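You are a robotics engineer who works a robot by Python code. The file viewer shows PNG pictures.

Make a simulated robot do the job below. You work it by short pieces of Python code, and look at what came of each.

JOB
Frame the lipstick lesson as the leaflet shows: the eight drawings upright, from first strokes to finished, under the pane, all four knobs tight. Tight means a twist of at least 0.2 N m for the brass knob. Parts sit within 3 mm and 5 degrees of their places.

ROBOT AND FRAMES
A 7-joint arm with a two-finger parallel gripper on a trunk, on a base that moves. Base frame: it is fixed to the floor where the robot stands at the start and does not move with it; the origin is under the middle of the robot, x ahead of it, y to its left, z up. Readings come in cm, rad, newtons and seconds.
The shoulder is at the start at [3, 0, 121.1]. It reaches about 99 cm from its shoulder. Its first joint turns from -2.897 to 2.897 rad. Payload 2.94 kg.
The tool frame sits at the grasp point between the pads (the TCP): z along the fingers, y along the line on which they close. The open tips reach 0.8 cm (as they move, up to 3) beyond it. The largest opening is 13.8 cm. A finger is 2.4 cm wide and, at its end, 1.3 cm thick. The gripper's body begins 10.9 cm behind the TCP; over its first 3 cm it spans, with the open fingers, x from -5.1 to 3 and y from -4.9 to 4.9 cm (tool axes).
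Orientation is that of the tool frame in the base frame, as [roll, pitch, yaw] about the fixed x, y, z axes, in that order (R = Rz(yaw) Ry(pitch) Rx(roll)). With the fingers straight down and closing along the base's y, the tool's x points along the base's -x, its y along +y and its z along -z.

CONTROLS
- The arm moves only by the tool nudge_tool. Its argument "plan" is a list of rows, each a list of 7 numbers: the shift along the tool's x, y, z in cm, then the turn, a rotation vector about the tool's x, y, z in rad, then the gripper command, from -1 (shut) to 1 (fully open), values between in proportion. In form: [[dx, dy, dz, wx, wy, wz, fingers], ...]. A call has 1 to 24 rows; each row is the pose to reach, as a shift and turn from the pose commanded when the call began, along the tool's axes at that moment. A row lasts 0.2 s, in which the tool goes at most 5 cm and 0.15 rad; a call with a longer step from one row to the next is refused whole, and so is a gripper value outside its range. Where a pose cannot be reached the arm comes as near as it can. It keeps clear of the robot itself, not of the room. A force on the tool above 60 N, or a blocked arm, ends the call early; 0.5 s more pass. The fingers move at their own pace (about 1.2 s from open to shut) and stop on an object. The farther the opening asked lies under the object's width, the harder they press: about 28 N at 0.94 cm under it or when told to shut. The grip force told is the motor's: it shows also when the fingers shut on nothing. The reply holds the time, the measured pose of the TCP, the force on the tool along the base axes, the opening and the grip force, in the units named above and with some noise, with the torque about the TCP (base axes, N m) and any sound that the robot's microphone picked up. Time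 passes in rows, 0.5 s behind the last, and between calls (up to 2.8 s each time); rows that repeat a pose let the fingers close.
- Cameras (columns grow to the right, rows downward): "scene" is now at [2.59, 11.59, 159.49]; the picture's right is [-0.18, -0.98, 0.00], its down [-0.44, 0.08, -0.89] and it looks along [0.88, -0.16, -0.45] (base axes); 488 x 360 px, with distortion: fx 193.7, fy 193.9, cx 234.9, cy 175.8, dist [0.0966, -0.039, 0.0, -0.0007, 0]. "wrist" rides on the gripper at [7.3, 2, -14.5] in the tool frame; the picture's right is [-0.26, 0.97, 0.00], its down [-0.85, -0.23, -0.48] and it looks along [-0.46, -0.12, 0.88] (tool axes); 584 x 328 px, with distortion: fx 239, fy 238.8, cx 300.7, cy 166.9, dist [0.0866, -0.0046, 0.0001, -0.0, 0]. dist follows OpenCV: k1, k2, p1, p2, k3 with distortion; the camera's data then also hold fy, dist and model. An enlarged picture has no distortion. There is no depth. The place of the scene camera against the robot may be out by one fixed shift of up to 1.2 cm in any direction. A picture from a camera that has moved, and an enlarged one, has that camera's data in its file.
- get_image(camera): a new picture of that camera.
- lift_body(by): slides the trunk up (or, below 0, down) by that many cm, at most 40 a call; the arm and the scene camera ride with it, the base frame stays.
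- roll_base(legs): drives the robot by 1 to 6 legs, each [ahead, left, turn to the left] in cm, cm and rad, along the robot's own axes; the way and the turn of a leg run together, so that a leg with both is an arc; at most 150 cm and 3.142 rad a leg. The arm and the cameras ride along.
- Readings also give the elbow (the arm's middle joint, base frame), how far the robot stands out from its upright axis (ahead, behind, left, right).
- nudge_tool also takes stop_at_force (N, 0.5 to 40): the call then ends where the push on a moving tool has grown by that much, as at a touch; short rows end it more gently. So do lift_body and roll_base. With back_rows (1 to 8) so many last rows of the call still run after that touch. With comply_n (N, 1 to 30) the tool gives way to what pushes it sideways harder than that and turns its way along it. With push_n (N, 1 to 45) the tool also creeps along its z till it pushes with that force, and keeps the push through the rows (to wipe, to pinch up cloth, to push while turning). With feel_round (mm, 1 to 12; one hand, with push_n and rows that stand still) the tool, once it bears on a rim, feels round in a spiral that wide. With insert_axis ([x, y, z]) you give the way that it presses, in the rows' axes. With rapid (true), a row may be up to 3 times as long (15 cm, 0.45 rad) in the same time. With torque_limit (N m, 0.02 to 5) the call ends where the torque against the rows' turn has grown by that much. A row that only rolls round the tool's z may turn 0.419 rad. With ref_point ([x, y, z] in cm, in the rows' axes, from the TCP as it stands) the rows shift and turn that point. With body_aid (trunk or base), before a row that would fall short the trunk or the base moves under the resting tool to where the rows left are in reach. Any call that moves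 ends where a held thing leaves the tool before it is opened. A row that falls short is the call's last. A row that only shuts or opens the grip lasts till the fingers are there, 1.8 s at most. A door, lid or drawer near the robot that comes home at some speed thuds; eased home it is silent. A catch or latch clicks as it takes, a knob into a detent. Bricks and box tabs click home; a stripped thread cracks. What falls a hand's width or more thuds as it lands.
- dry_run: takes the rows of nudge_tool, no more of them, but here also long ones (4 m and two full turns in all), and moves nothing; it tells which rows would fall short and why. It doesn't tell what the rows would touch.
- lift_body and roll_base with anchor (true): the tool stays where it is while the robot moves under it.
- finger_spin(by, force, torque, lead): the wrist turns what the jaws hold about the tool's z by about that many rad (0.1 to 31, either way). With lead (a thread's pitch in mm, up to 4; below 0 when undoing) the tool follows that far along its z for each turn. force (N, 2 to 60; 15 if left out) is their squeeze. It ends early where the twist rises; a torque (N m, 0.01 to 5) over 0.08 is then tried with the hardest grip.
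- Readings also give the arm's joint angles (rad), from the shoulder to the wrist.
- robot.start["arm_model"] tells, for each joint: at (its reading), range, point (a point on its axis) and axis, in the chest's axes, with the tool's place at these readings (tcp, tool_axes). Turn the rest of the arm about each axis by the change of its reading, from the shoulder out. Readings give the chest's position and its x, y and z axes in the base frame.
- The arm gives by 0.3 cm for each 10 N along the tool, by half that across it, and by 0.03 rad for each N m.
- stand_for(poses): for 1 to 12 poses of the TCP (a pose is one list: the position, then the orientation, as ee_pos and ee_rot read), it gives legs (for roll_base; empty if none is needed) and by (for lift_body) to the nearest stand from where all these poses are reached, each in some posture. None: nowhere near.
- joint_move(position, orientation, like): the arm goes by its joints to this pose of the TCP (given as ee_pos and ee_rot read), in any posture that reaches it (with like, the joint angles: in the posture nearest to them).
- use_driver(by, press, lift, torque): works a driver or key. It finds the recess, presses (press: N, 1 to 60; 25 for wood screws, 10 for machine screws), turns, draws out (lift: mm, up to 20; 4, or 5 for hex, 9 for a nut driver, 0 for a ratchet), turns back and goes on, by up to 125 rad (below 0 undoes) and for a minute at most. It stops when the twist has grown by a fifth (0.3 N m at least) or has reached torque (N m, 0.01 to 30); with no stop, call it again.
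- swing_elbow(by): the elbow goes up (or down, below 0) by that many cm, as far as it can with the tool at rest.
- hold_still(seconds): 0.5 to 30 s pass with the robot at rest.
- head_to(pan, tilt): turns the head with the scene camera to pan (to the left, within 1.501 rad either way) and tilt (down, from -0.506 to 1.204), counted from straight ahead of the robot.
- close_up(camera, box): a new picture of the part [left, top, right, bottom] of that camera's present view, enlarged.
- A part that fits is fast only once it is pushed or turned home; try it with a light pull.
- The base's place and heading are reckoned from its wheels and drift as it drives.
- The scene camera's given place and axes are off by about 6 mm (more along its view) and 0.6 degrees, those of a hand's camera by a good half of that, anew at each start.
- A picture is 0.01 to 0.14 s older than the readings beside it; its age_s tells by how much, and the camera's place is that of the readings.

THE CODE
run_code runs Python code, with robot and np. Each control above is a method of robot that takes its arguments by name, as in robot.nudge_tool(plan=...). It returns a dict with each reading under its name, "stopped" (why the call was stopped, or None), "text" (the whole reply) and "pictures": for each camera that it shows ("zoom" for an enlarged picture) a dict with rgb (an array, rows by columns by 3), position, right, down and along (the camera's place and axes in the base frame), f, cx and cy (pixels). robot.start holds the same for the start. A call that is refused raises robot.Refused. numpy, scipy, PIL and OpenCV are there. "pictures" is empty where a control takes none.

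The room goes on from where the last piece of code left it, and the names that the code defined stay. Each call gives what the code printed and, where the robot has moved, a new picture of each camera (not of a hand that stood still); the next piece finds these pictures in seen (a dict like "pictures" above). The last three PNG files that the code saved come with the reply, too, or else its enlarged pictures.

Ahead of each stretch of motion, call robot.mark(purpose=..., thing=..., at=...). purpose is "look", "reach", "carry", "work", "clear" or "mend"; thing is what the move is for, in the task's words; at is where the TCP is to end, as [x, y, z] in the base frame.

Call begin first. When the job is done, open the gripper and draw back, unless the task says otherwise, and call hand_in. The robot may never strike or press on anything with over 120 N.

Request:
begin()

```text
The code runs in /workdir/runs/start0.
time_s: 0.0
ee_pos: [11.56, -31.16, 118.52]
ee_rot: [3.13, -0.036, -3.141]
ft_force: [0.2, -0.4, -0.5]
ft_torque: [-0.02, 0.0, 0.03]
opening: 13.81
gripper_force: 0.0
joint angles: [-0.051, -0.3, -1.136, 2.105, -0.318, 1.213, -0.944]
elbow: [-6.16, -3.56, 155.83]
trunk travel left (down, up): [-43.2, 2.2]
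robot x, y, heading: [-0.14, -0.05, -0.0]
stands out: [28.3, 28.3, 28.3, 40.6]
chest position: [-0.07, 0.03, 121.1]
chest axes: [[1.0, 0.0, 0.0], [0.0, 1.0, 0.0], [0.0, 0.0, 1.0]]
head pan, tilt: [-0.178, 0.468]
at 0 s; pictures: scene, wrist
```

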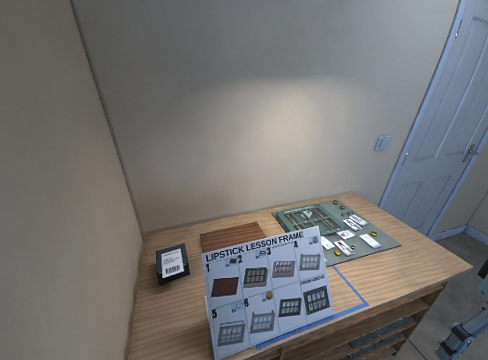

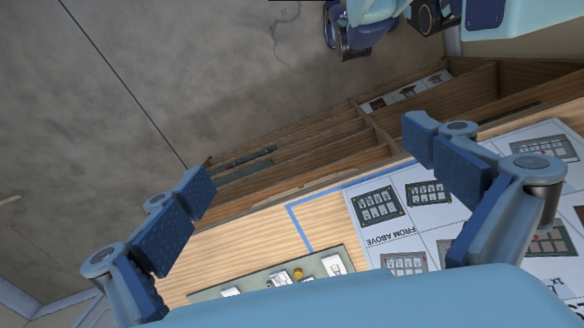

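```python
print(robot.start.keys())
print(robot.start['text'] if 'text' in robot.start else '')
print(robot.start['arm_model'])
p=robot.start['pictures']['scene']
print({k:(v if k!='rgb' else v.shape) for k,v in p.items()})
r=robot.close_up(camera='scene', box=[195,220,345,360])
print({k:(v if k!='rgb' else v.shape) for k,v in r['pictures']['zoom'].items()})
r=robot.close_up(camera='scene', box=[265,190,405,280])
r=robot.close_up(camera='scene', box=[140,210,280,300])
```

```text
dict_keys(['stopped', 'text', 'time_s', 'ee_pos', 'ee_rot', 'ft_force', 'ft_torque', 'opening', 'gripper_force', 'joint angles', 'elbow', 'trunk travel left (down, up)', 'robot x, y, heading', 'stands out', 'chest position', 'chest axes', 'head pan, tilt', 'pictures', 'arm_model'])
time_s: 0.0
ee_pos: [11.56, -31.16, 118.52]
ee_rot: [3.13, -0.036, -3.141]
ft_force: [0.2, -0.4, -0.5]
ft_torque: [-0.02, 0.0, 0.03]
opening: 13.81
gripper_force: 0.0
joint angles: [-0.051, -0.3, -1.136, 2.105, -0.318, 1.213, -0.944]
elbow: [-6.16, -3.56, 155.83]
trunk travel left (down, up): [-43.2, 2.2]
robot x, y, heading: [-0.14, -0.05, -0.0]
stands out: [28.3, 28.3, 28.3, 40.6]
chest position: [-0.07, 0.03, 121.1]
chest axes: [[1.0, 0.0, 0.0], [0.0, 1.0, 0.0], [0.0, 0.0, 1.0]]
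head pan, tilt: [-0.178, 0.468]
{'at': [-0.05114, -0.30002, -1.13534, 2.10487, -0.31782, 1.21335, -0.94352], 'range': [[-2.86234, 2.86234], [-1.46608, 2.05949], [-2.56563, 2.56563], [0.03491, 2.56563], [-2.86234, 2.86234], [-2.00713, 2.00713], [-3.00197, 3.00197]], 'point': [[3.0, 0.0, -14.0], [3.0, 0.0, 0.0], [-0.19, -0.16, 10.32], [-6.09, -3.57, 34.82], [-0.17, -13.6, 33.6], [12.6, -31.55, 24.58], [12.35, -31.46, 17.59]], 'axis': [[0.0, 0.0, -1.0], [-0.0511, 0.9987, 0.0], [-0.2952, -0.0151, 0.9553], [0.8435, 0.4655, 0.268], [0.5366, -0.754, -0.379], [0.8093, 0.587, -0.0222], [-0.0364, 0.0124, -0.9993]], 'slides': [False, False, False, False, False, False, False], 'tcp': [11.61, -31.21, -2.6], 'tool_axes': [[-0.9993, -0.0002, 0.0364], [0.0003, 0.9999, 0.0124], [-0.0364, 0.0124, -0.9993]]}
{'position': array([  2.59,  11.59, 159.49]), 'right': array([-0.177 , -0.9842,  0.    ]), 'down': array([-0.4443,  0.0799, -0.8923]), 'along': array([ 0.8782, -0.1579, -0.4514]), 'f': 193.7, 'cx': 234.9, 'cy': 175.8, 'fy': 193.9, 'dist': array([ 0.0966, -0.039 ,  0.    , -0.0007,  0.    ]), 'model': 'radial', 'age_s': 0.034, 'rgb': (360, 488, 3)}
{'position': array([  2.59,  11.59, 159.49]), 'right': array([-0.177 , -0.9842,  0.    ]), 'down': array([-0.4443,  0.0799, -0.8923]), 'along': array([ 0.8782, -0.1579, -0.4514]), 'f': 528.5, 'cx': 151.8, 'cy': -117.2, 'age_s': 0.034, 'rgb': (360, 488, 3)}
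at 0 s; pictures: 002_zoom.png, 003_zoom.png, 004_zoom.png
```

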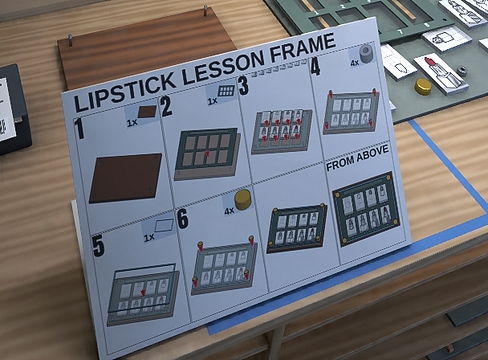

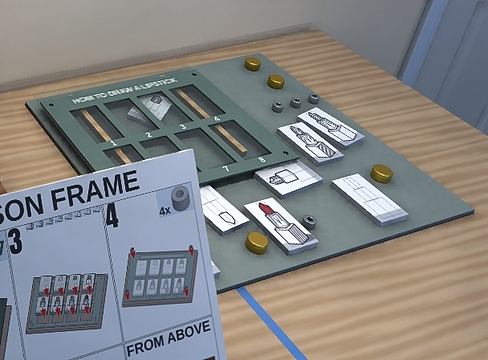

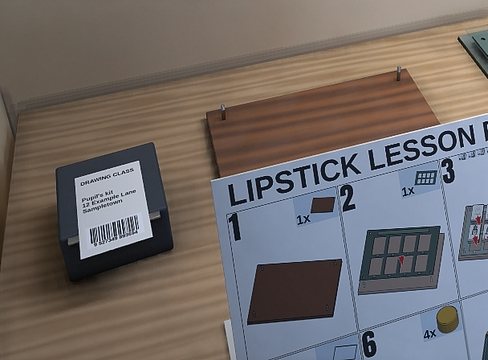

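```python
from PIL import Image
import cv2
def save(im,name,s=1):
    im=np.asarray(im)
    if s!=1: im=cv2.resize(im,None,fx=s,fy=s,interpolation=cv2.INTER_CUBIC)
    Image.fromarray(im).save(name)
def zoom(cam,box):
    return robot.close_up(camera=cam,box=box)['pictures']['zoom']
z1=zoom('scene',[200,245,275,300]);z2=zoom('scene',[260,225,335,282]);z3=zoom('scene',[205,298,285,357]);z4=zoom('scene',[265,272,340,330])
save(z1['rgb'],'a.png',2);save(z2['rgb'],'b.png',2);save(np.vstack([z3['rgb'],z4['rgb']]),'c.png',2)
```

```text
at 0 s; pictures: a.png, b.png, c.png
```

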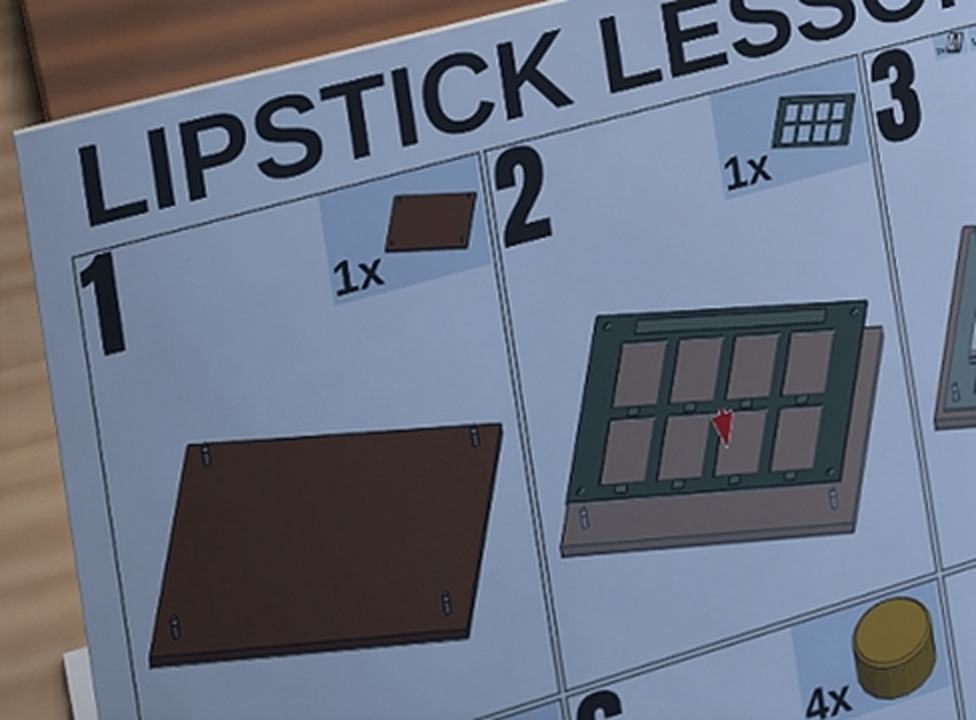

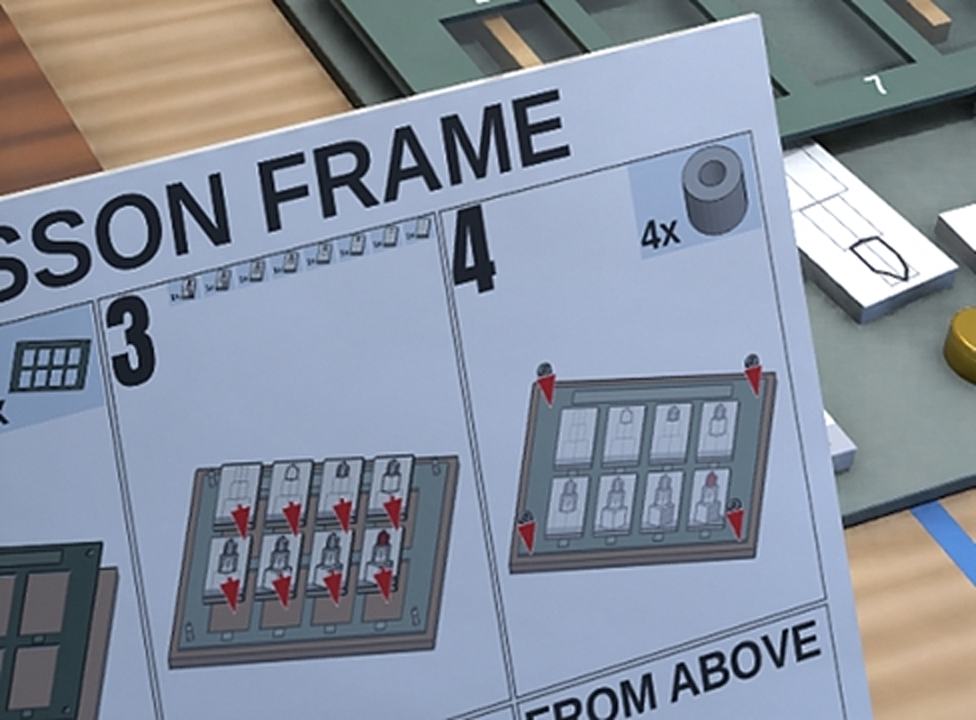

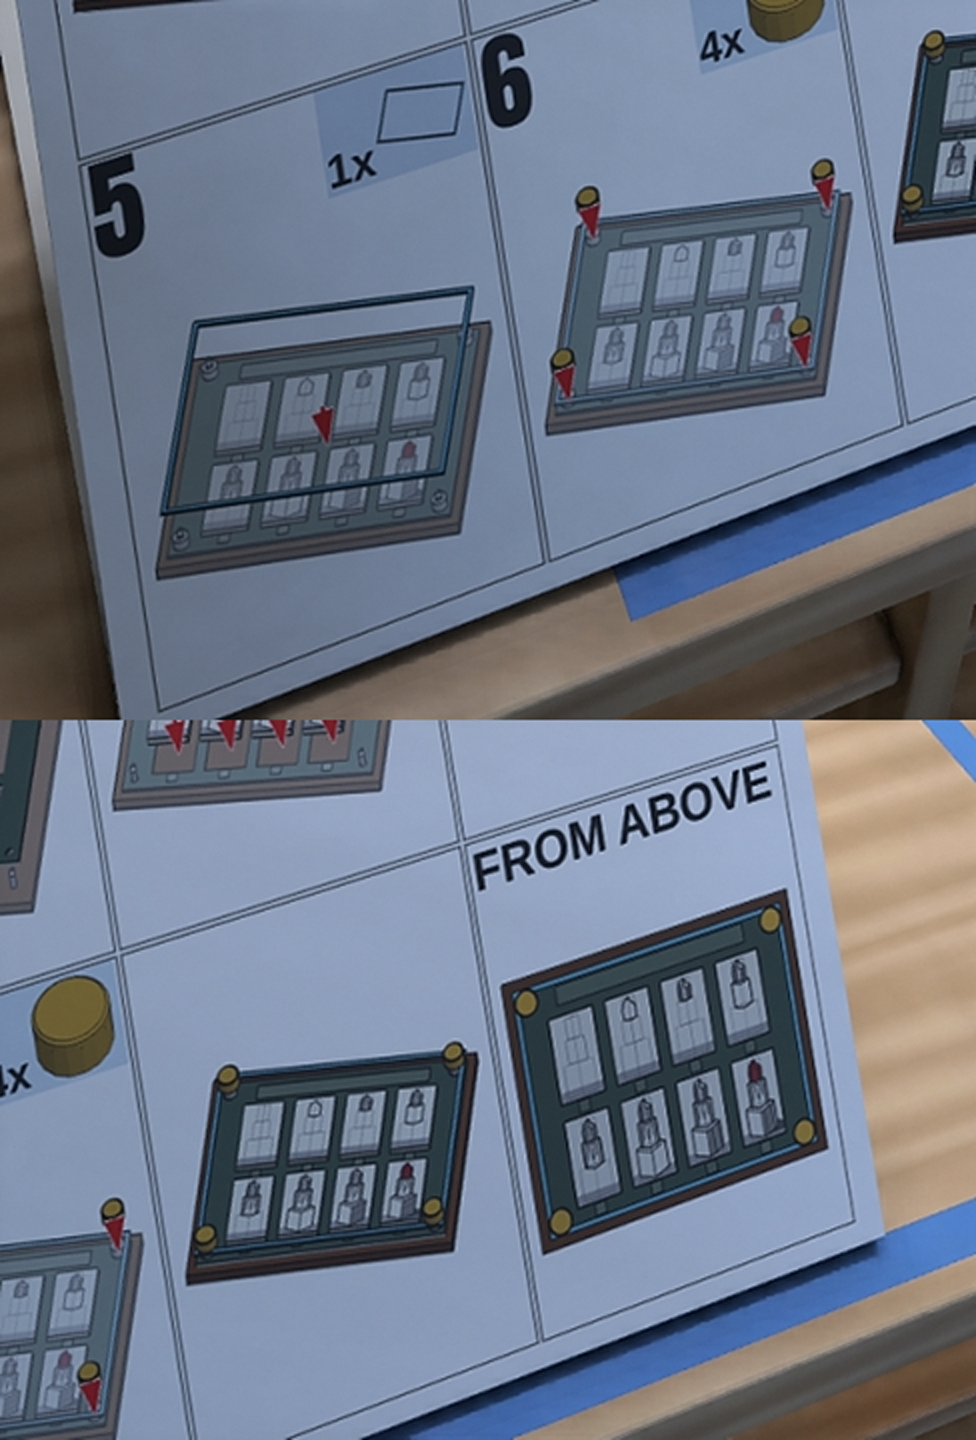

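```python
z1=zoom('scene',[268,195,345,250]);z2=zoom('scene',[325,195,402,252]);z3=zoom('scene',[305,222,382,279]);z4=zoom('scene',[295,278,335,318])
save(z1['rgb'],'a.png',2);save(np.vstack([z2['rgb'],z3['rgb']]),'b.png',2);save(z4['rgb'],'c.png',2)
```

```text
at 0 s; pictures: a.png, b.png, c.png
```

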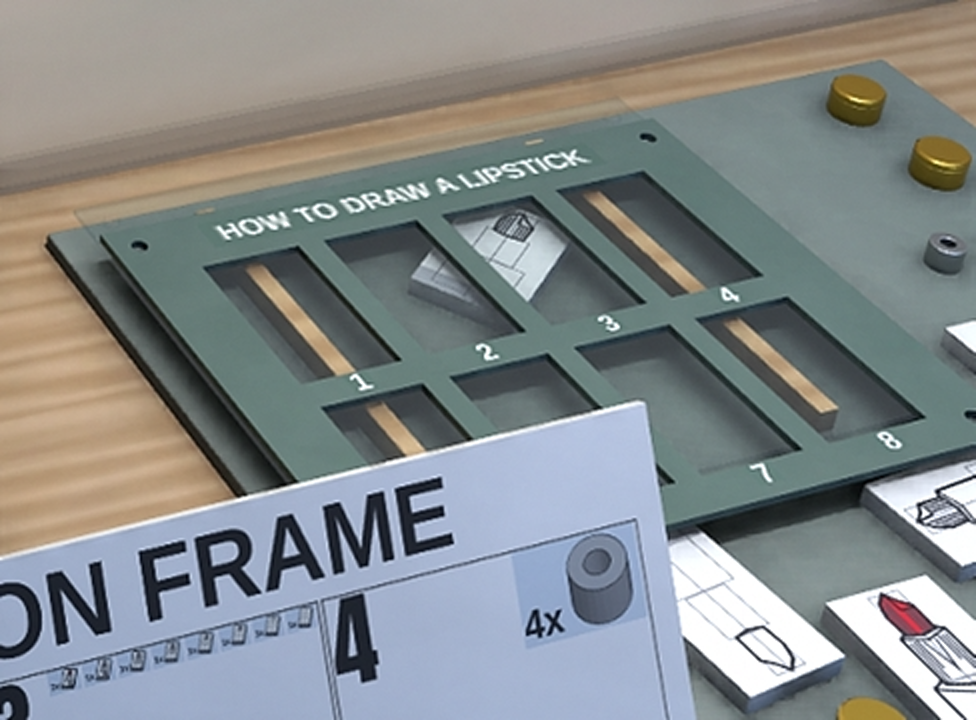

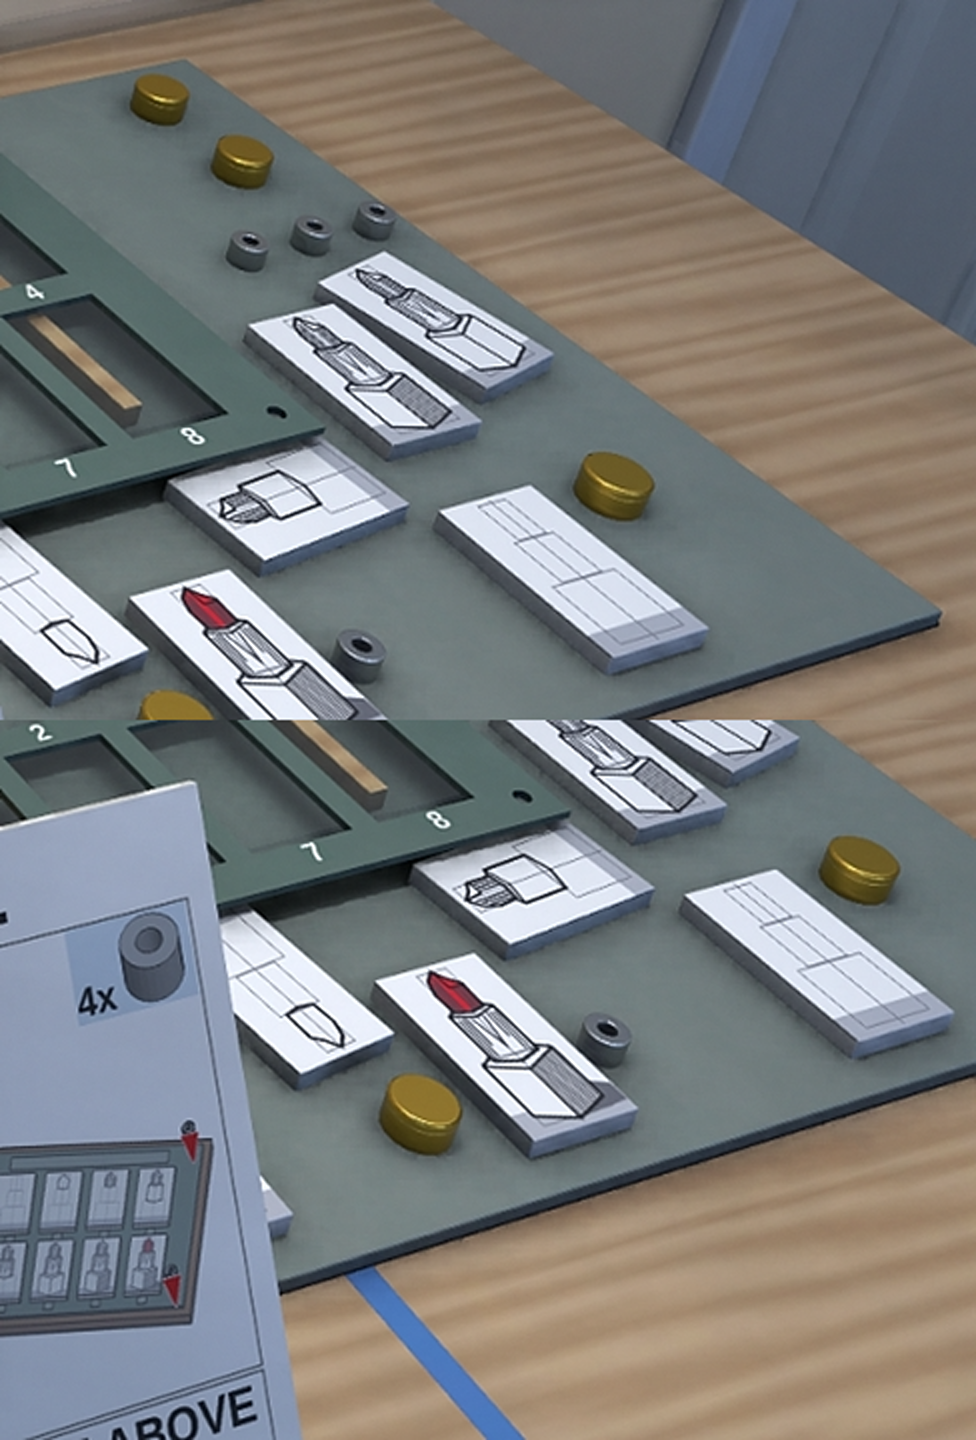

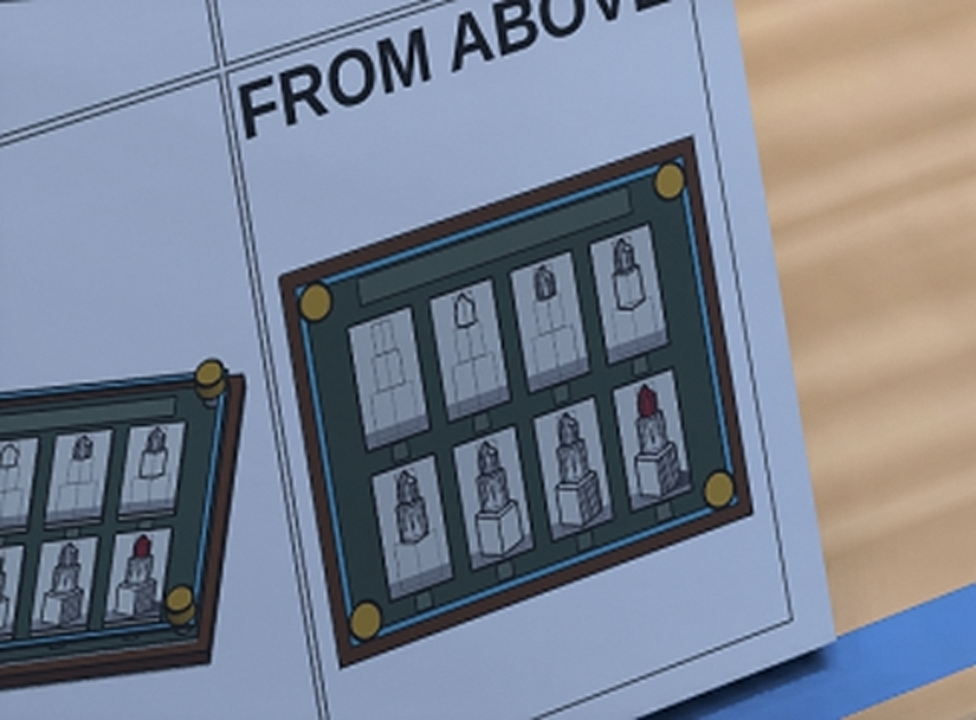

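```python
from scipy.spatial.transform import Rotation as Rot
def ray(p,u,v):
    x=(u-p['cx'])/p['f']; y=(v-p['cy'])/p.get('fy',p['f'])
    if 'dist' in p and p['dist'] is not None:
        K=np.array([[p['f'],0,p['cx']],[0,p.get('fy',p['f']),p['cy']],[0,0,1.]])
        x,y=cv2.undistortPointsIter(np.array([[[u,v]]],float),K,np.array(p['dist'],float),None,None,(cv2.TERM_CRITERIA_COUNT|cv2.TERM_CRITERIA_EPS,100,1e-9))[0,0]
    d=x*np.array(p['right'])+y*np.array(p['down'])+np.array(p['along'])
    return np.array(p['position'],float),d/np.linalg.norm(d)
def onz(p,u,v,z):
    o,d=ray(p,u,v); return o+d*(z-o[2])/d[2]
def proj(p,X):
    X=np.atleast_2d(np.array(X,float))-np.array(p['position'])
    c=np.c_[X@p['right'],X@p['down'],X@p['along']]
    x=c[:,0]/c[:,2];y=c[:,1]/c[:,2]
    if 'dist' in p and p['dist'] is not None:
        k1,k2,p1,p2,k3=p['dist'];r2=x*x+y*y;g=1+k1*r2+k2*r2**2+k3*r2**3
        x,y=x*g+2*p1*x*y+p2*(r2+2*x*x),y*g+p1*(r2+2*y*y)+2*p2*x*y
    return np.c_[x*p['f']+p['cx'],y*p.get('fy',p['f'])+p['cy']]
def tri(rays):
    A=np.zeros((3,3));b=np.zeros(3)
    for o,d in rays:
        M=np.eye(3)-np.outer(d,d);A+=M;b+=M@o
    X=np.linalg.solve(A,b)
    return X,[float(np.linalg.norm(np.cross(X-o,d))) for o,d in rays]
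np.set_printoptions(precision=3,suppress=True,linewidth=160)
S0=robot.start['pictures']['scene'];W0=robot.start['pictures']['wrist']
print({k:v for k,v in W0.items() if k!='rgb'})
zw=zoom('wrist',[180,170,400,310]);save(zw['rgb'],'a.png',2)
zs=zoom('scene',[300,240,400,330]);save(zs['rgb'],'b.png',2)
save(S0['rgb'],'c.png',2)
```

```text
{'position': array([  4.88, -29.37, 133.13]), 'right': array([0.261, 0.965, 0.003]), 'down': array([ 0.866, -0.236,  0.441]), 'along': array([ 0.427, -0.113, -0.897]), 'f': 239.0, 'cx': 300.7, 'cy': 166.9, 'fy': 238.8, 'dist': array([ 0.087, -0.005,  0.   , -0.   ,  0.   ]), 'model': 'radial', 'age_s': 0.029}
at 0 s; pictures: a.png, b.png, c.png
```

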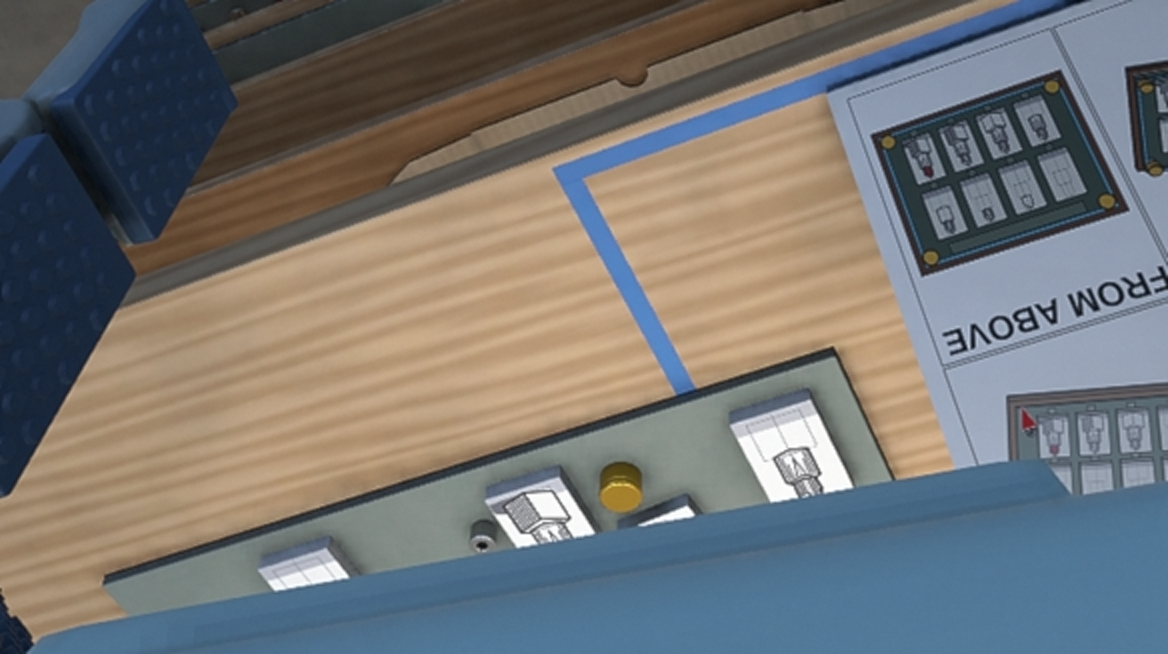

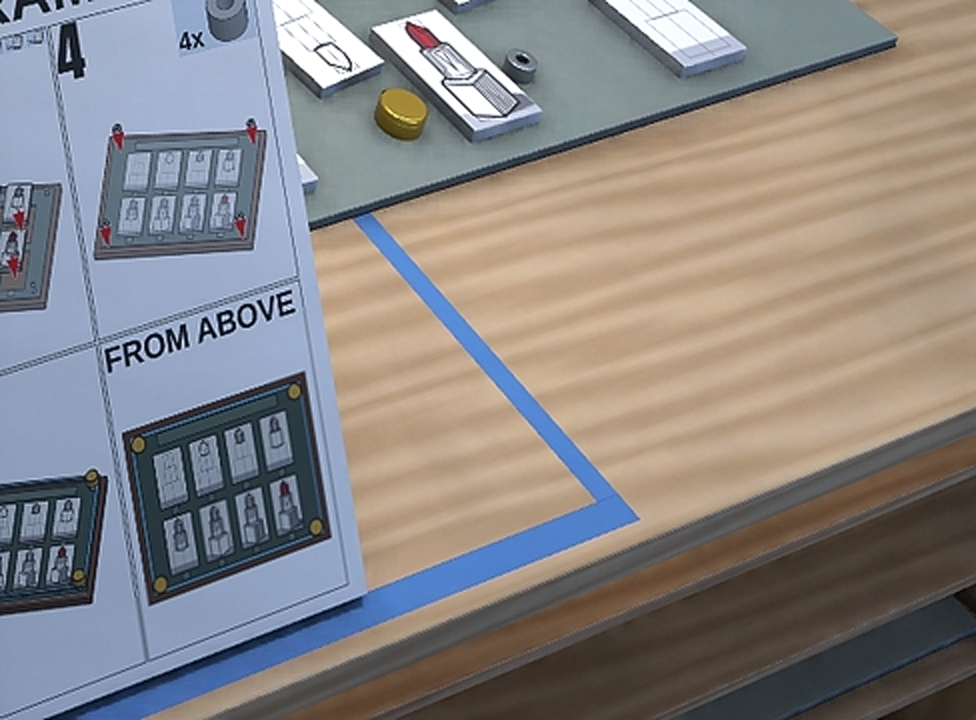

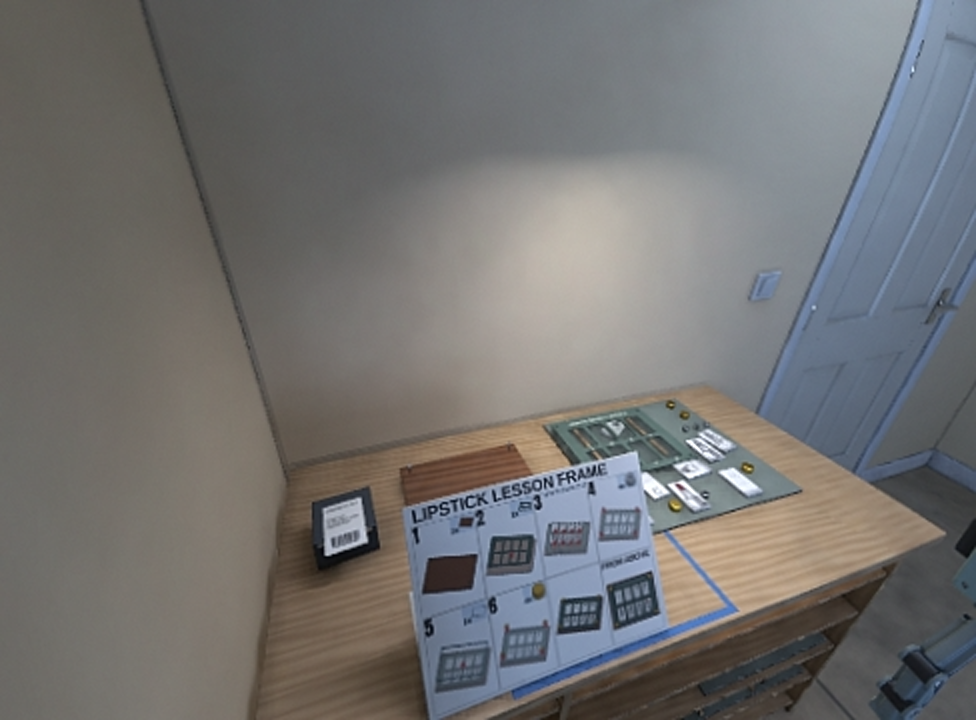

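```python
def R2(p,u,v,s=2): return ray(p,(u+.5)/s-.5,(v+.5)/s-.5)
def Z2(p,u,v,z,s=2): return onz(p,(u+.5)/s-.5,(v+.5)/s-.5,z)
for n,a,b in [('tape outer',(553,169),(640,518)),('tape inner',(583,179),(597,502)),('tray corner',(104,577),(896,37)),('knob',(621,493),(402,105)),('spacer',(482,544),(521,59)),('leaf corner',(826,91),(365,597))]:
    print(n,*tri([R2(zw,*a),R2(zs,*b)]))
```

```text
tape outer [ 35.975 -41.747  87.152] [0.6219842314790954, 0.6219842314790844]
tape inner [ 37.02  -40.537  86.985] [0.6038079026229849, 0.603807902622983]
tray corner [ 58.003 -77.469  86.727] [0.9413416319146499, 0.941341631914671]
knob [ 57.04  -44.265  88.677] [0.82752975003719, 0.827529750037181]
spacer [ 59.069 -53.155  88.489] [0.7748969814010302, 0.7748969814010493]
leaf corner [ 35.15  -28.029  87.111] [0.6268203153032122, 0.6268203153032027]
at 0 s; pictures: none, as the robot has not moved
```

```python
def ortho(p,x0,x1,y0,y1,z,s=10,grid=5):
    # up = +x, left = +y
    xs=x1-(np.arange(int((x1-x0)*s))+.5)/s; ys=y1-(np.arange(int((y1-y0)*s))+.5)/s
    X,Y=np.meshgrid(xs,ys,indexing='ij')
    uv=proj(p,np.c_[X.ravel(),Y.ravel(),np.full(X.size,z)]).astype(np.float32)
    im=cv2.remap(p['rgb'],uv[:,0].reshape(X.shape),uv[:,1].reshape(X.shape),cv2.INTER_CUBIC)
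    im=np.ascontiguousarray(im)
    if grid:
        for x in np.arange(np.ceil(x0/grid)*grid,x1,grid):
            r=int((x1-x)*s);cv2.line(im,(0,r),(8,r),(255,255,0),1);cv2.putText(im,'%g'%x,(10,r+4),0,.4,(255,255,0),1)
            for y in np.arange(np.ceil(y0/grid)*grid,y1,grid):
                cv2.circle(im,(int((y1-y)*s),r),1,(255,0,255),-1)
        for y in np.arange(np.ceil(y0/grid)*grid,y1,grid):
            c=int((y1-y)*s);cv2.line(im,(c,0),(c,8),(255,255,0),1);cv2.putText(im,'%g'%y,(c-10,20),0,.4,(255,255,0),1)
    return im
zz=zoom('scene',[130,180,480,360])
save(ortho(zz,20,120,-110,45,87,8,10),'a.png')
for n,uv in [('tbl FR',(473,267)),('tbl BR',(353,191)),('tbl BL',(144,236)),('leaf TL',(201,254)),('leaf TR',(319,226)),('leaf BL',(215,359)),('leaf BR',(333,314))]:
    print(n,onz(S0,*uv,87))
```

```text
tbl FR [ 42.982 -96.859  87.   ]
tbl BR [105.784 -91.043  87.   ]
tbl BL [85.462 43.362 87.   ]
leaf TL [68.523 15.465 87.   ]
leaf TR [ 76.415 -47.927  87.   ]
leaf BL [31.347 12.128 87.   ]
leaf BR [ 36.17  -28.117  87.   ]
at 0 s; pictures: a.png
```

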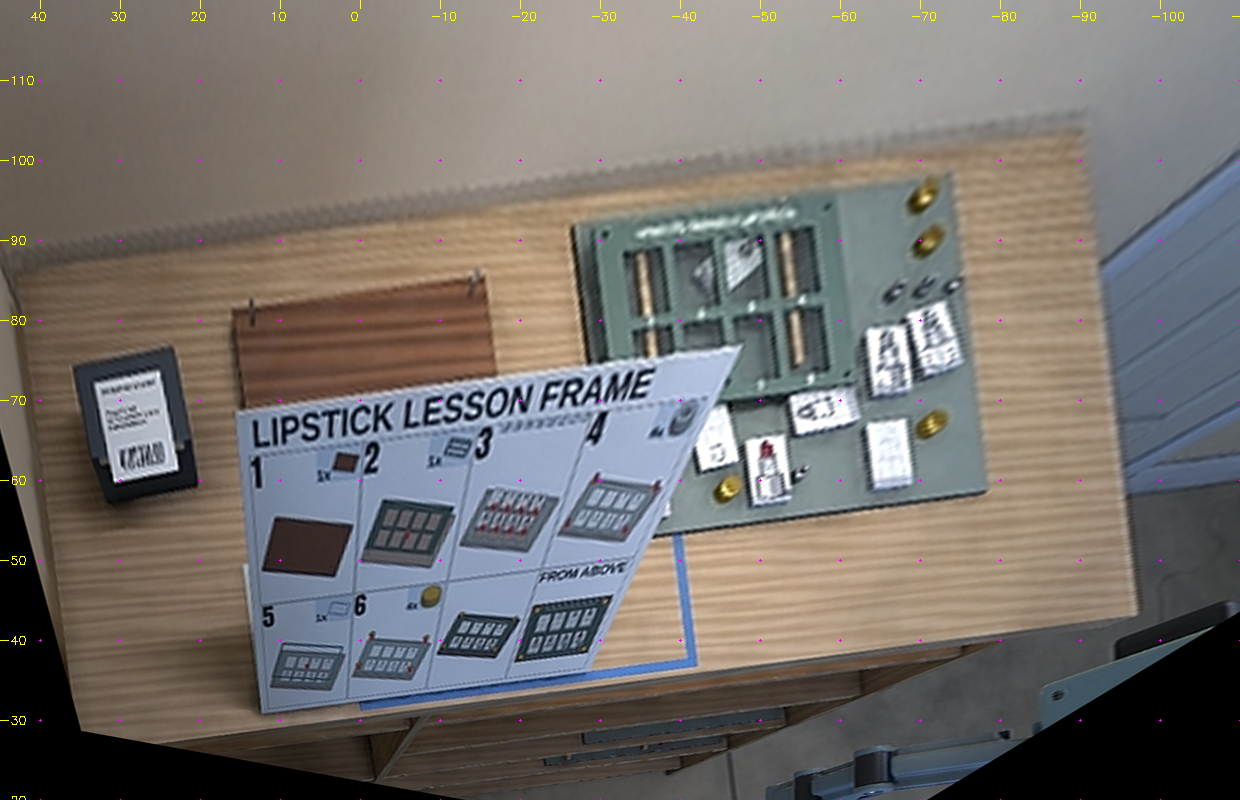

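```python
zw2=zoom('wrist',[160,0,584,238]);save(zw2['rgb'],'a.png',2)
zs2=zoom('scene',[340,250,488,360]);save(zs2['rgb'],'b.png',2)
save(zoom('scene',[292,200,332,230])['rgb'],'c.png',2)
for P in ([82,-14,90],[79,13,90],[60,-11,90],[82,-45,90],[93,-70,89]):
    r=robot.stand_for(poses=[P+[np.pi,0,np.pi]])
    print(P,r['text'] if isinstance(r,dict) else r)
```

```text
[82, -14, 90] legs: None
by: None
[79, 13, 90] legs: None
by: None
[60, -11, 90] legs: [[0.0, -7.5, 0.0]]
by: 0.0
[82, -45, 90] legs: None
by: None
[93, -70, 89] legs: None
by: None
at 0 s; pictures: scene, wrist, a.png, b.png, c.png
```

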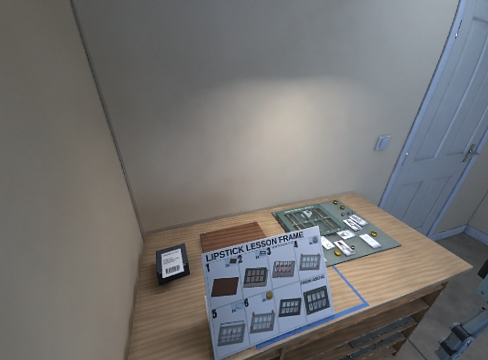

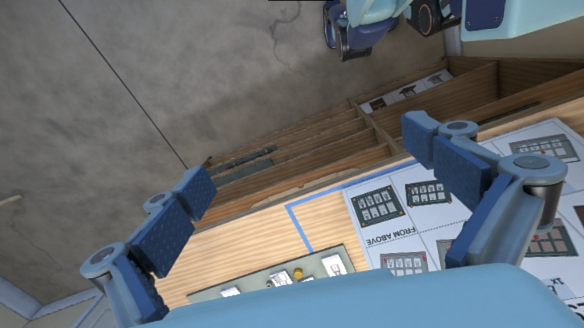

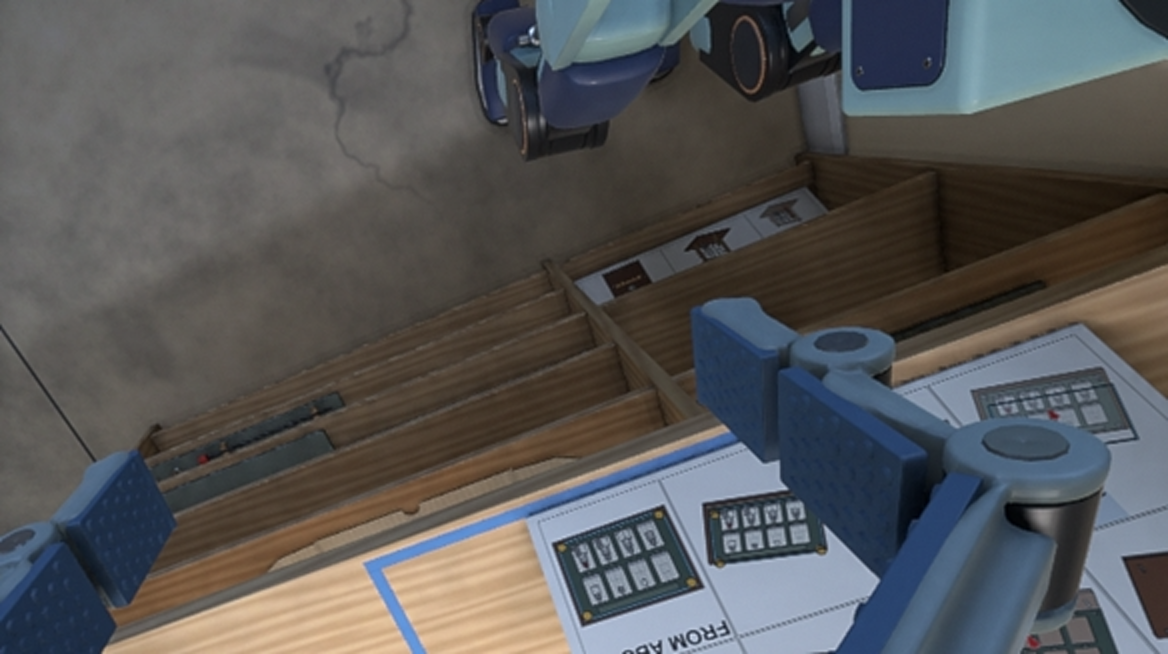

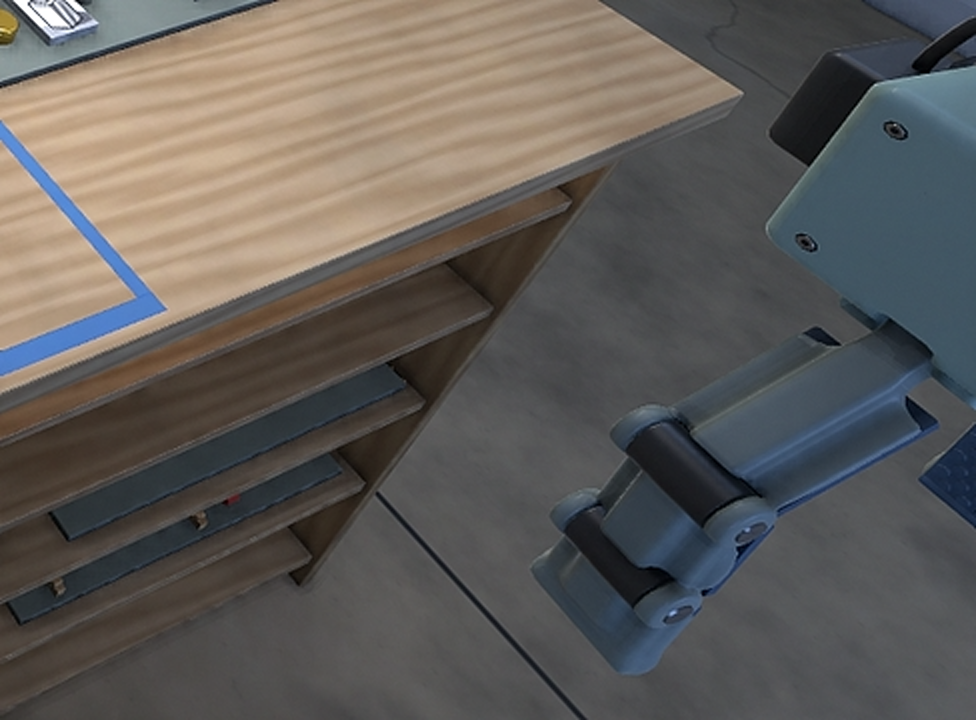

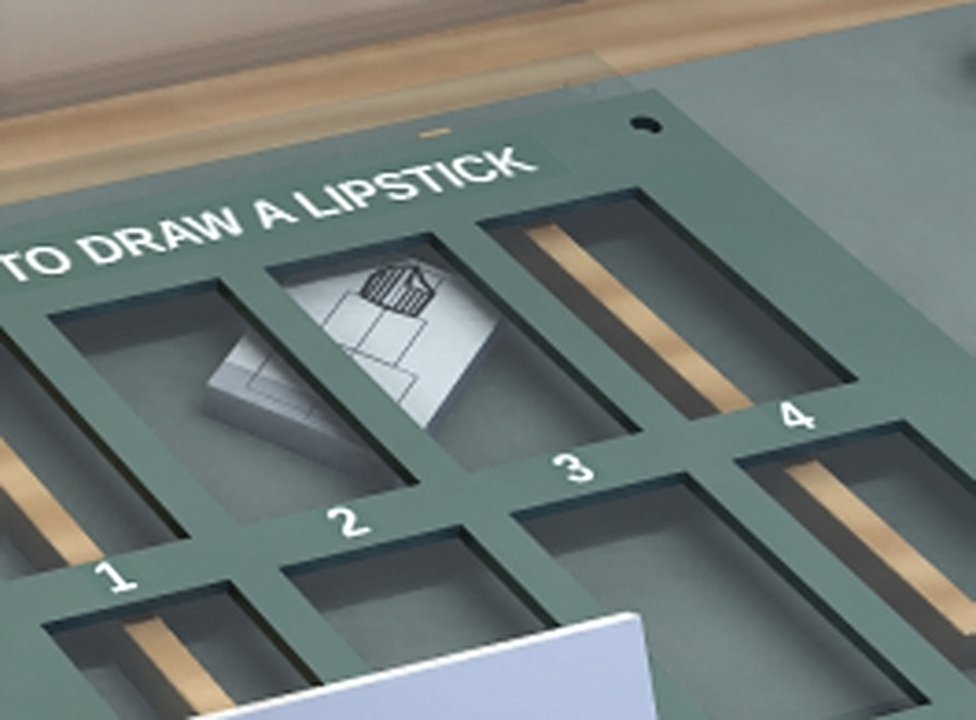

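```python
for uv in [(548,260),(800,155),(155,425),(530,160),(605,145),(495,125),(760,100)]:
    print(uv,Z2(zw2,*uv,0))
print(Z2(zs2,302,586,0))
print('tbl edge',[Z2(zw2,*uv,87) for uv in [(120,642),(700,428),(1160,240)]])
AM=robot.start['arm_model']
q0=np.array(AM['at']);PT=np.array(AM['point']);AX=np.array(AM['axis']);AX/=np.linalg.norm(AX,axis=1)[:,None]
RNG=np.array(AM['range']);T0=np.array(AM['tcp']);TA=np.array(AM['tool_axes'])
print(TA, Rot.from_euler('xyz',robot.start['ee_rot']).as_matrix())
def fk(q):
    R=np.eye(3);t=np.zeros(3);pts=[];axs=[]
    for i in range(7):
        p=R@PT[i]+t;a=R@AX[i];pts.append(p);axs.append(a)
        Ri=Rot.from_rotvec(a*(q[i]-q0[i])).as_matrix()
        R=Ri@R;t=Ri@(t-p)+p
    return R@T0+t,R@TA.T,np.array(pts),np.array(axs)
print(fk(np.zeros(7)))
for P in ([74,0,90],[76,0,90],[78,0,90],[80,0,90],[72,-14,90],[74,-14,90],[76,-14,90],[78,-14,90],[76,-45,90],[78,-45,90],[80,-45,90],[80,-70,89],[85,-70,89]):
    r=robot.stand_for(poses=[P+[np.pi,0,np.pi]])
    print(P,r['legs'],r['by'])
```

```text
(548, 260) [34.867 -9.929  0.   ]
(800, 155) [28.517 36.982  0.   ]
(155, 425) [ 46.886 -96.853   0.   ]
(530, 160) [16.662 -9.975  0.   ]
(605, 145) [17.737  3.397  0.   ]
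(495, 125) [  9.472 -14.872   0.   ]
(760, 100) [17.673 30.413  0.   ]
[ 47.667 -98.715   0.   ]
tbl edge [array([ 37.657, -64.388,  87.   ]), array([ 30.259, -13.875,  87.   ]), array([24.516, 16.37 , 87.   ])]
[[-0.999 -0.     0.036]
 [ 0.     1.     0.012]
 [-0.036  0.012 -0.999]] [[-0.999 -0.    -0.036]
 [-0.001  1.     0.012]
 [ 0.036  0.012 -0.999]]
(array([ 3.009,  0.006, 98.207]), array([[ 1.,  0.,  0.],
       [-0.,  1., -0.],
       [-0.,  0.,  1.]]), array([[  3.   ,   0.   , -14.   ],
       [  3.   ,   0.   ,   0.   ],
       [  2.999,   0.003,  10.803],
       [  6.422,   0.005,  36.002],
       [  3.005,   0.003,  47.203],
       [  3.003,   0.001,  71.007],
       [  3.003,   0.007,  78.002]]), array([[ 0.,  0., -1.],
       [ 0.,  1.,  0.],
       [-0.,  0.,  1.],
       [ 0.,  1., -0.],
       [-0.,  0.,  1.],
       [ 0.,  1.,  0.],
       [ 0., -0.,  1.]]))
[74, 0, 90] None None
[76, 0, 90] None None
[78, 0, 90] None None
[80, 0, 90] None None
[72, -14, 90] [[7.5, -37.5, 0.0]] 0.0
[74, -14, 90] [[7.5, -37.5, 0.0], [0.0, 0.0, 0.262]] 0.0
[76, -14, 90] None None
[78, -14, 90] None None
[76, -45, 90] [[7.5, -37.5, 0.0]] 0.0
[78, -45, 90] [[7.5, -45.0, 0.0]] 0.0
[80, -45, 90] None None
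[80, -70, 89] [[15.0, -90.0, 0.0]] 0.0
[85, -70, 89] None None
at 0 s; pictures: scene, wrist
```

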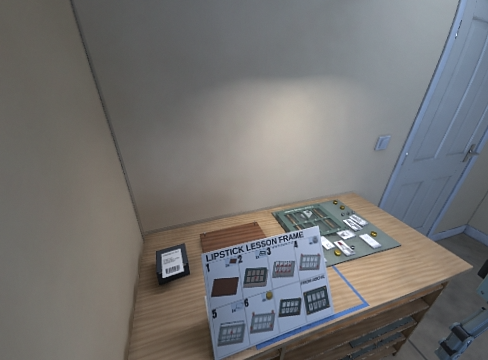

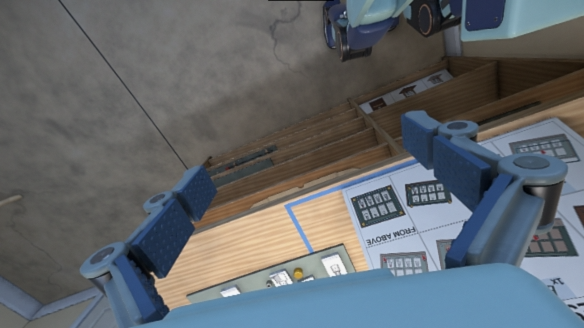

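```python
zb=zoom('wrist',[310,0,480,96]);save(np.clip((zb['rgb']/255.)**.6*255,0,255).astype(np.uint8),'a.png',2)
zb2=zoom('wrist',[420,0,584,92]);save(np.clip((zb2['rgb']/255.)**.6*255,0,255).astype(np.uint8),'b.png',2)
save(np.clip((W0['rgb']/255.)**.7*255,0,255).astype(np.uint8),'c.png',2)
```

```text
at 0 s; pictures: a.png, b.png, c.png
```

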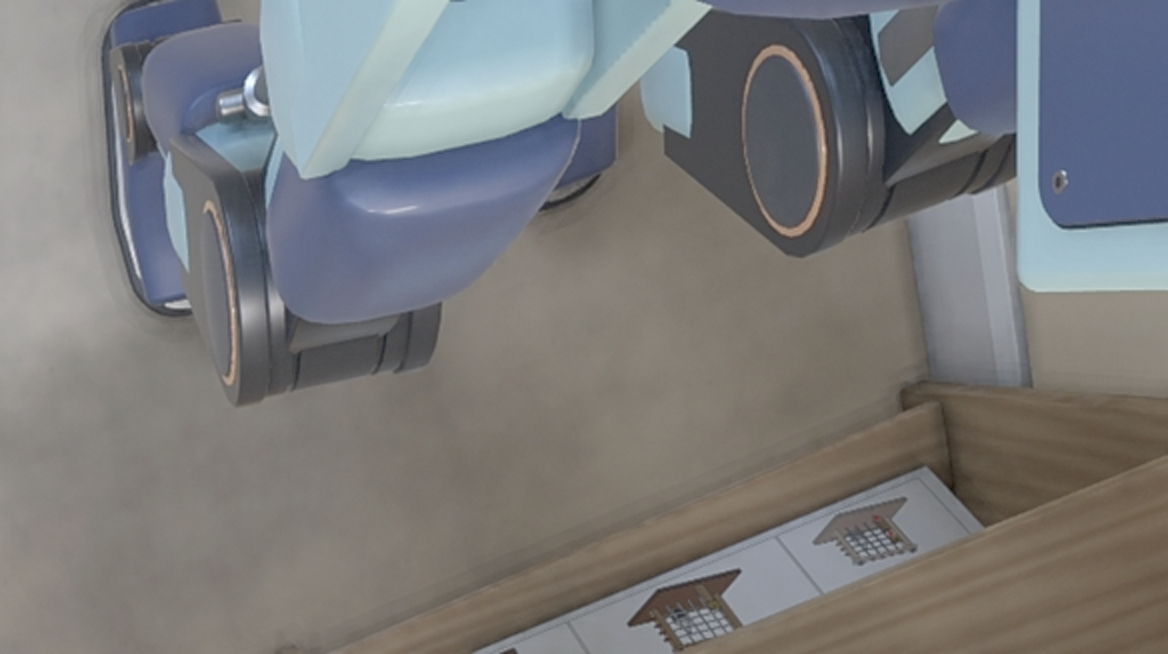

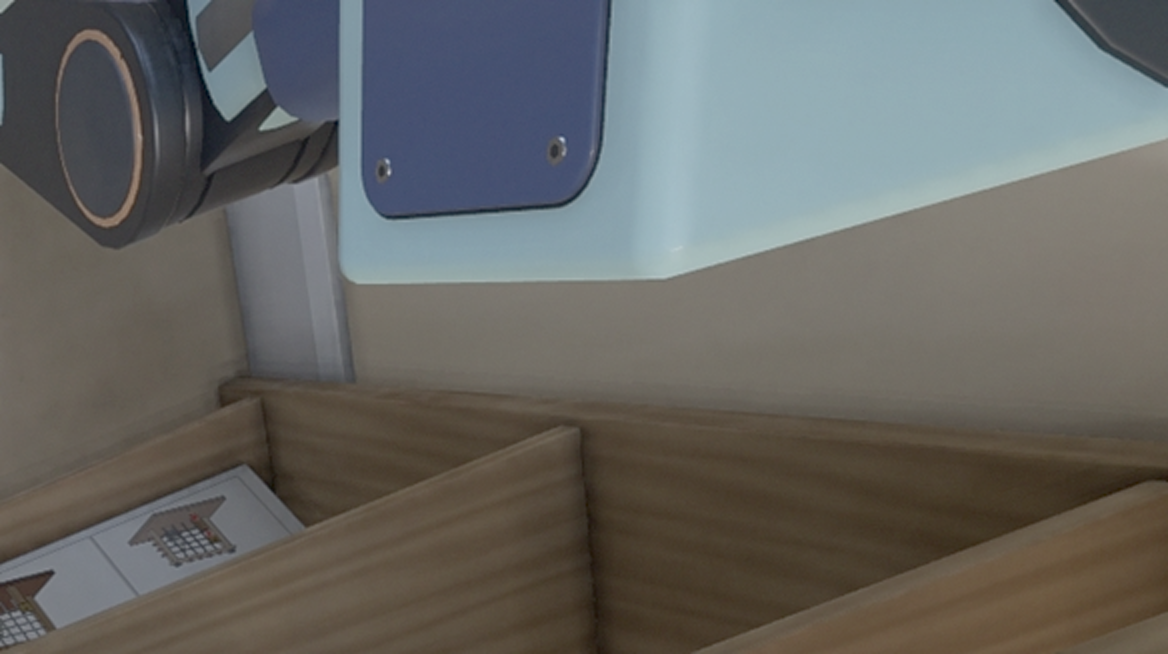

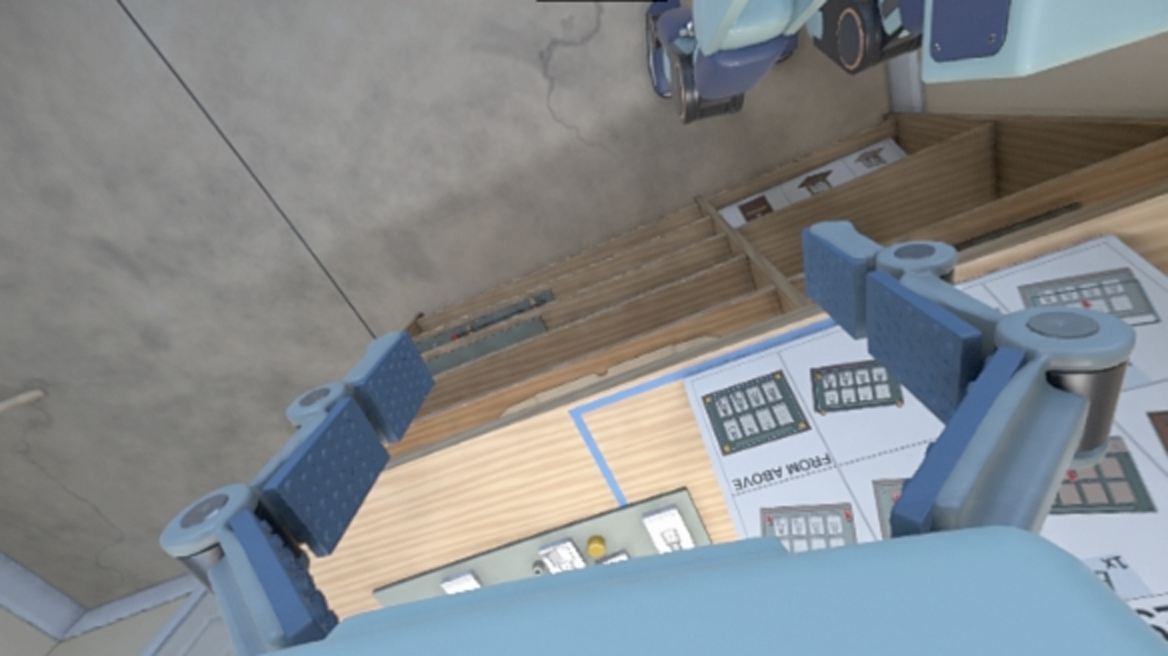

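```python
TH=0.133
N_=np.array([np.cos(TH),np.sin(TH),0]);T_=np.array([-np.sin(TH),np.cos(TH),0]);ZU=np.array([0,0,1.])
def W(u,v,z=0): return u*N_+v*T_+z*ZU
def UV(p): p=np.array(p,float); return np.stack([p@N_,p@T_,p[...,2]],-1)
ST={'r':robot.start}
LOG=[]
def upd(r,show=True):
    ST['r']=r;LOG.append(r)
    if show:
        print('t',r.get('time_s'),'stopped',r['stopped'],'pos',r['ee_pos'],'uvz',UV(r['ee_pos']),'rot',r['ee_rot'],'F',r['ft_force'],'T',r['ft_torque'],'open',r['opening'],r['gripper_force'],'q',r['joint angles'],'base',r['robot x, y, heading'],'chest',r['chest position'])
        extra=[l for l in r['text'].split('\n') if not any(l.startswith(k) for k in ['time_s','ee_pos','ee_rot','ft_force','ft_torque','opening','gripper_force','joint angles','elbow','trunk travel','robot x','stands out','chest','head pan'])]
        if extra: print('  ',extra)
    return r
def leg_to(x,y,h):
    x0,y0,h0=ST['r']['robot x, y, heading'];th=h-h0
    d=np.array([x-x0,y-y0]);a=-(h0+th/2)
    d=np.array([[np.cos(a),-np.sin(a)],[np.sin(a),np.cos(a)]])@d/np.sinc(th/2/np.pi)
    return [float(d[0]),float(d[1]),float(th)]
def base_to(u,v,h=None,**k):
    p=W(u,v);return upd(robot.roll_base(legs=[leg_to(p[0],p[1],TH if h is None else h)],**k))
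print(UV(onz(S0,305,216,89.3)))
robot.mark(purpose='reach',thing='window mat',at=W(72,-55,92).tolist())
r=base_to(1.8,-54)
```

```text
[ 76.38  -53.584  89.3  ]
t 5.1 stopped None pos [25.07, -83.49, 118.6] uvz [ 13.777 -86.077 118.6  ] rot [3.129, -0.037, -3.003] F [0.2, 0.1, -0.2] T [0.04, -0.03, 0.02] open 13.81 0.2 q [-0.052, -0.3, -1.136, 2.105, -0.318, 1.213, -0.944] base [9.43, -54.06, 0.14] chest [9.26, -54.13, 121.07]
at 5 s; pictures: scene, wrist
```

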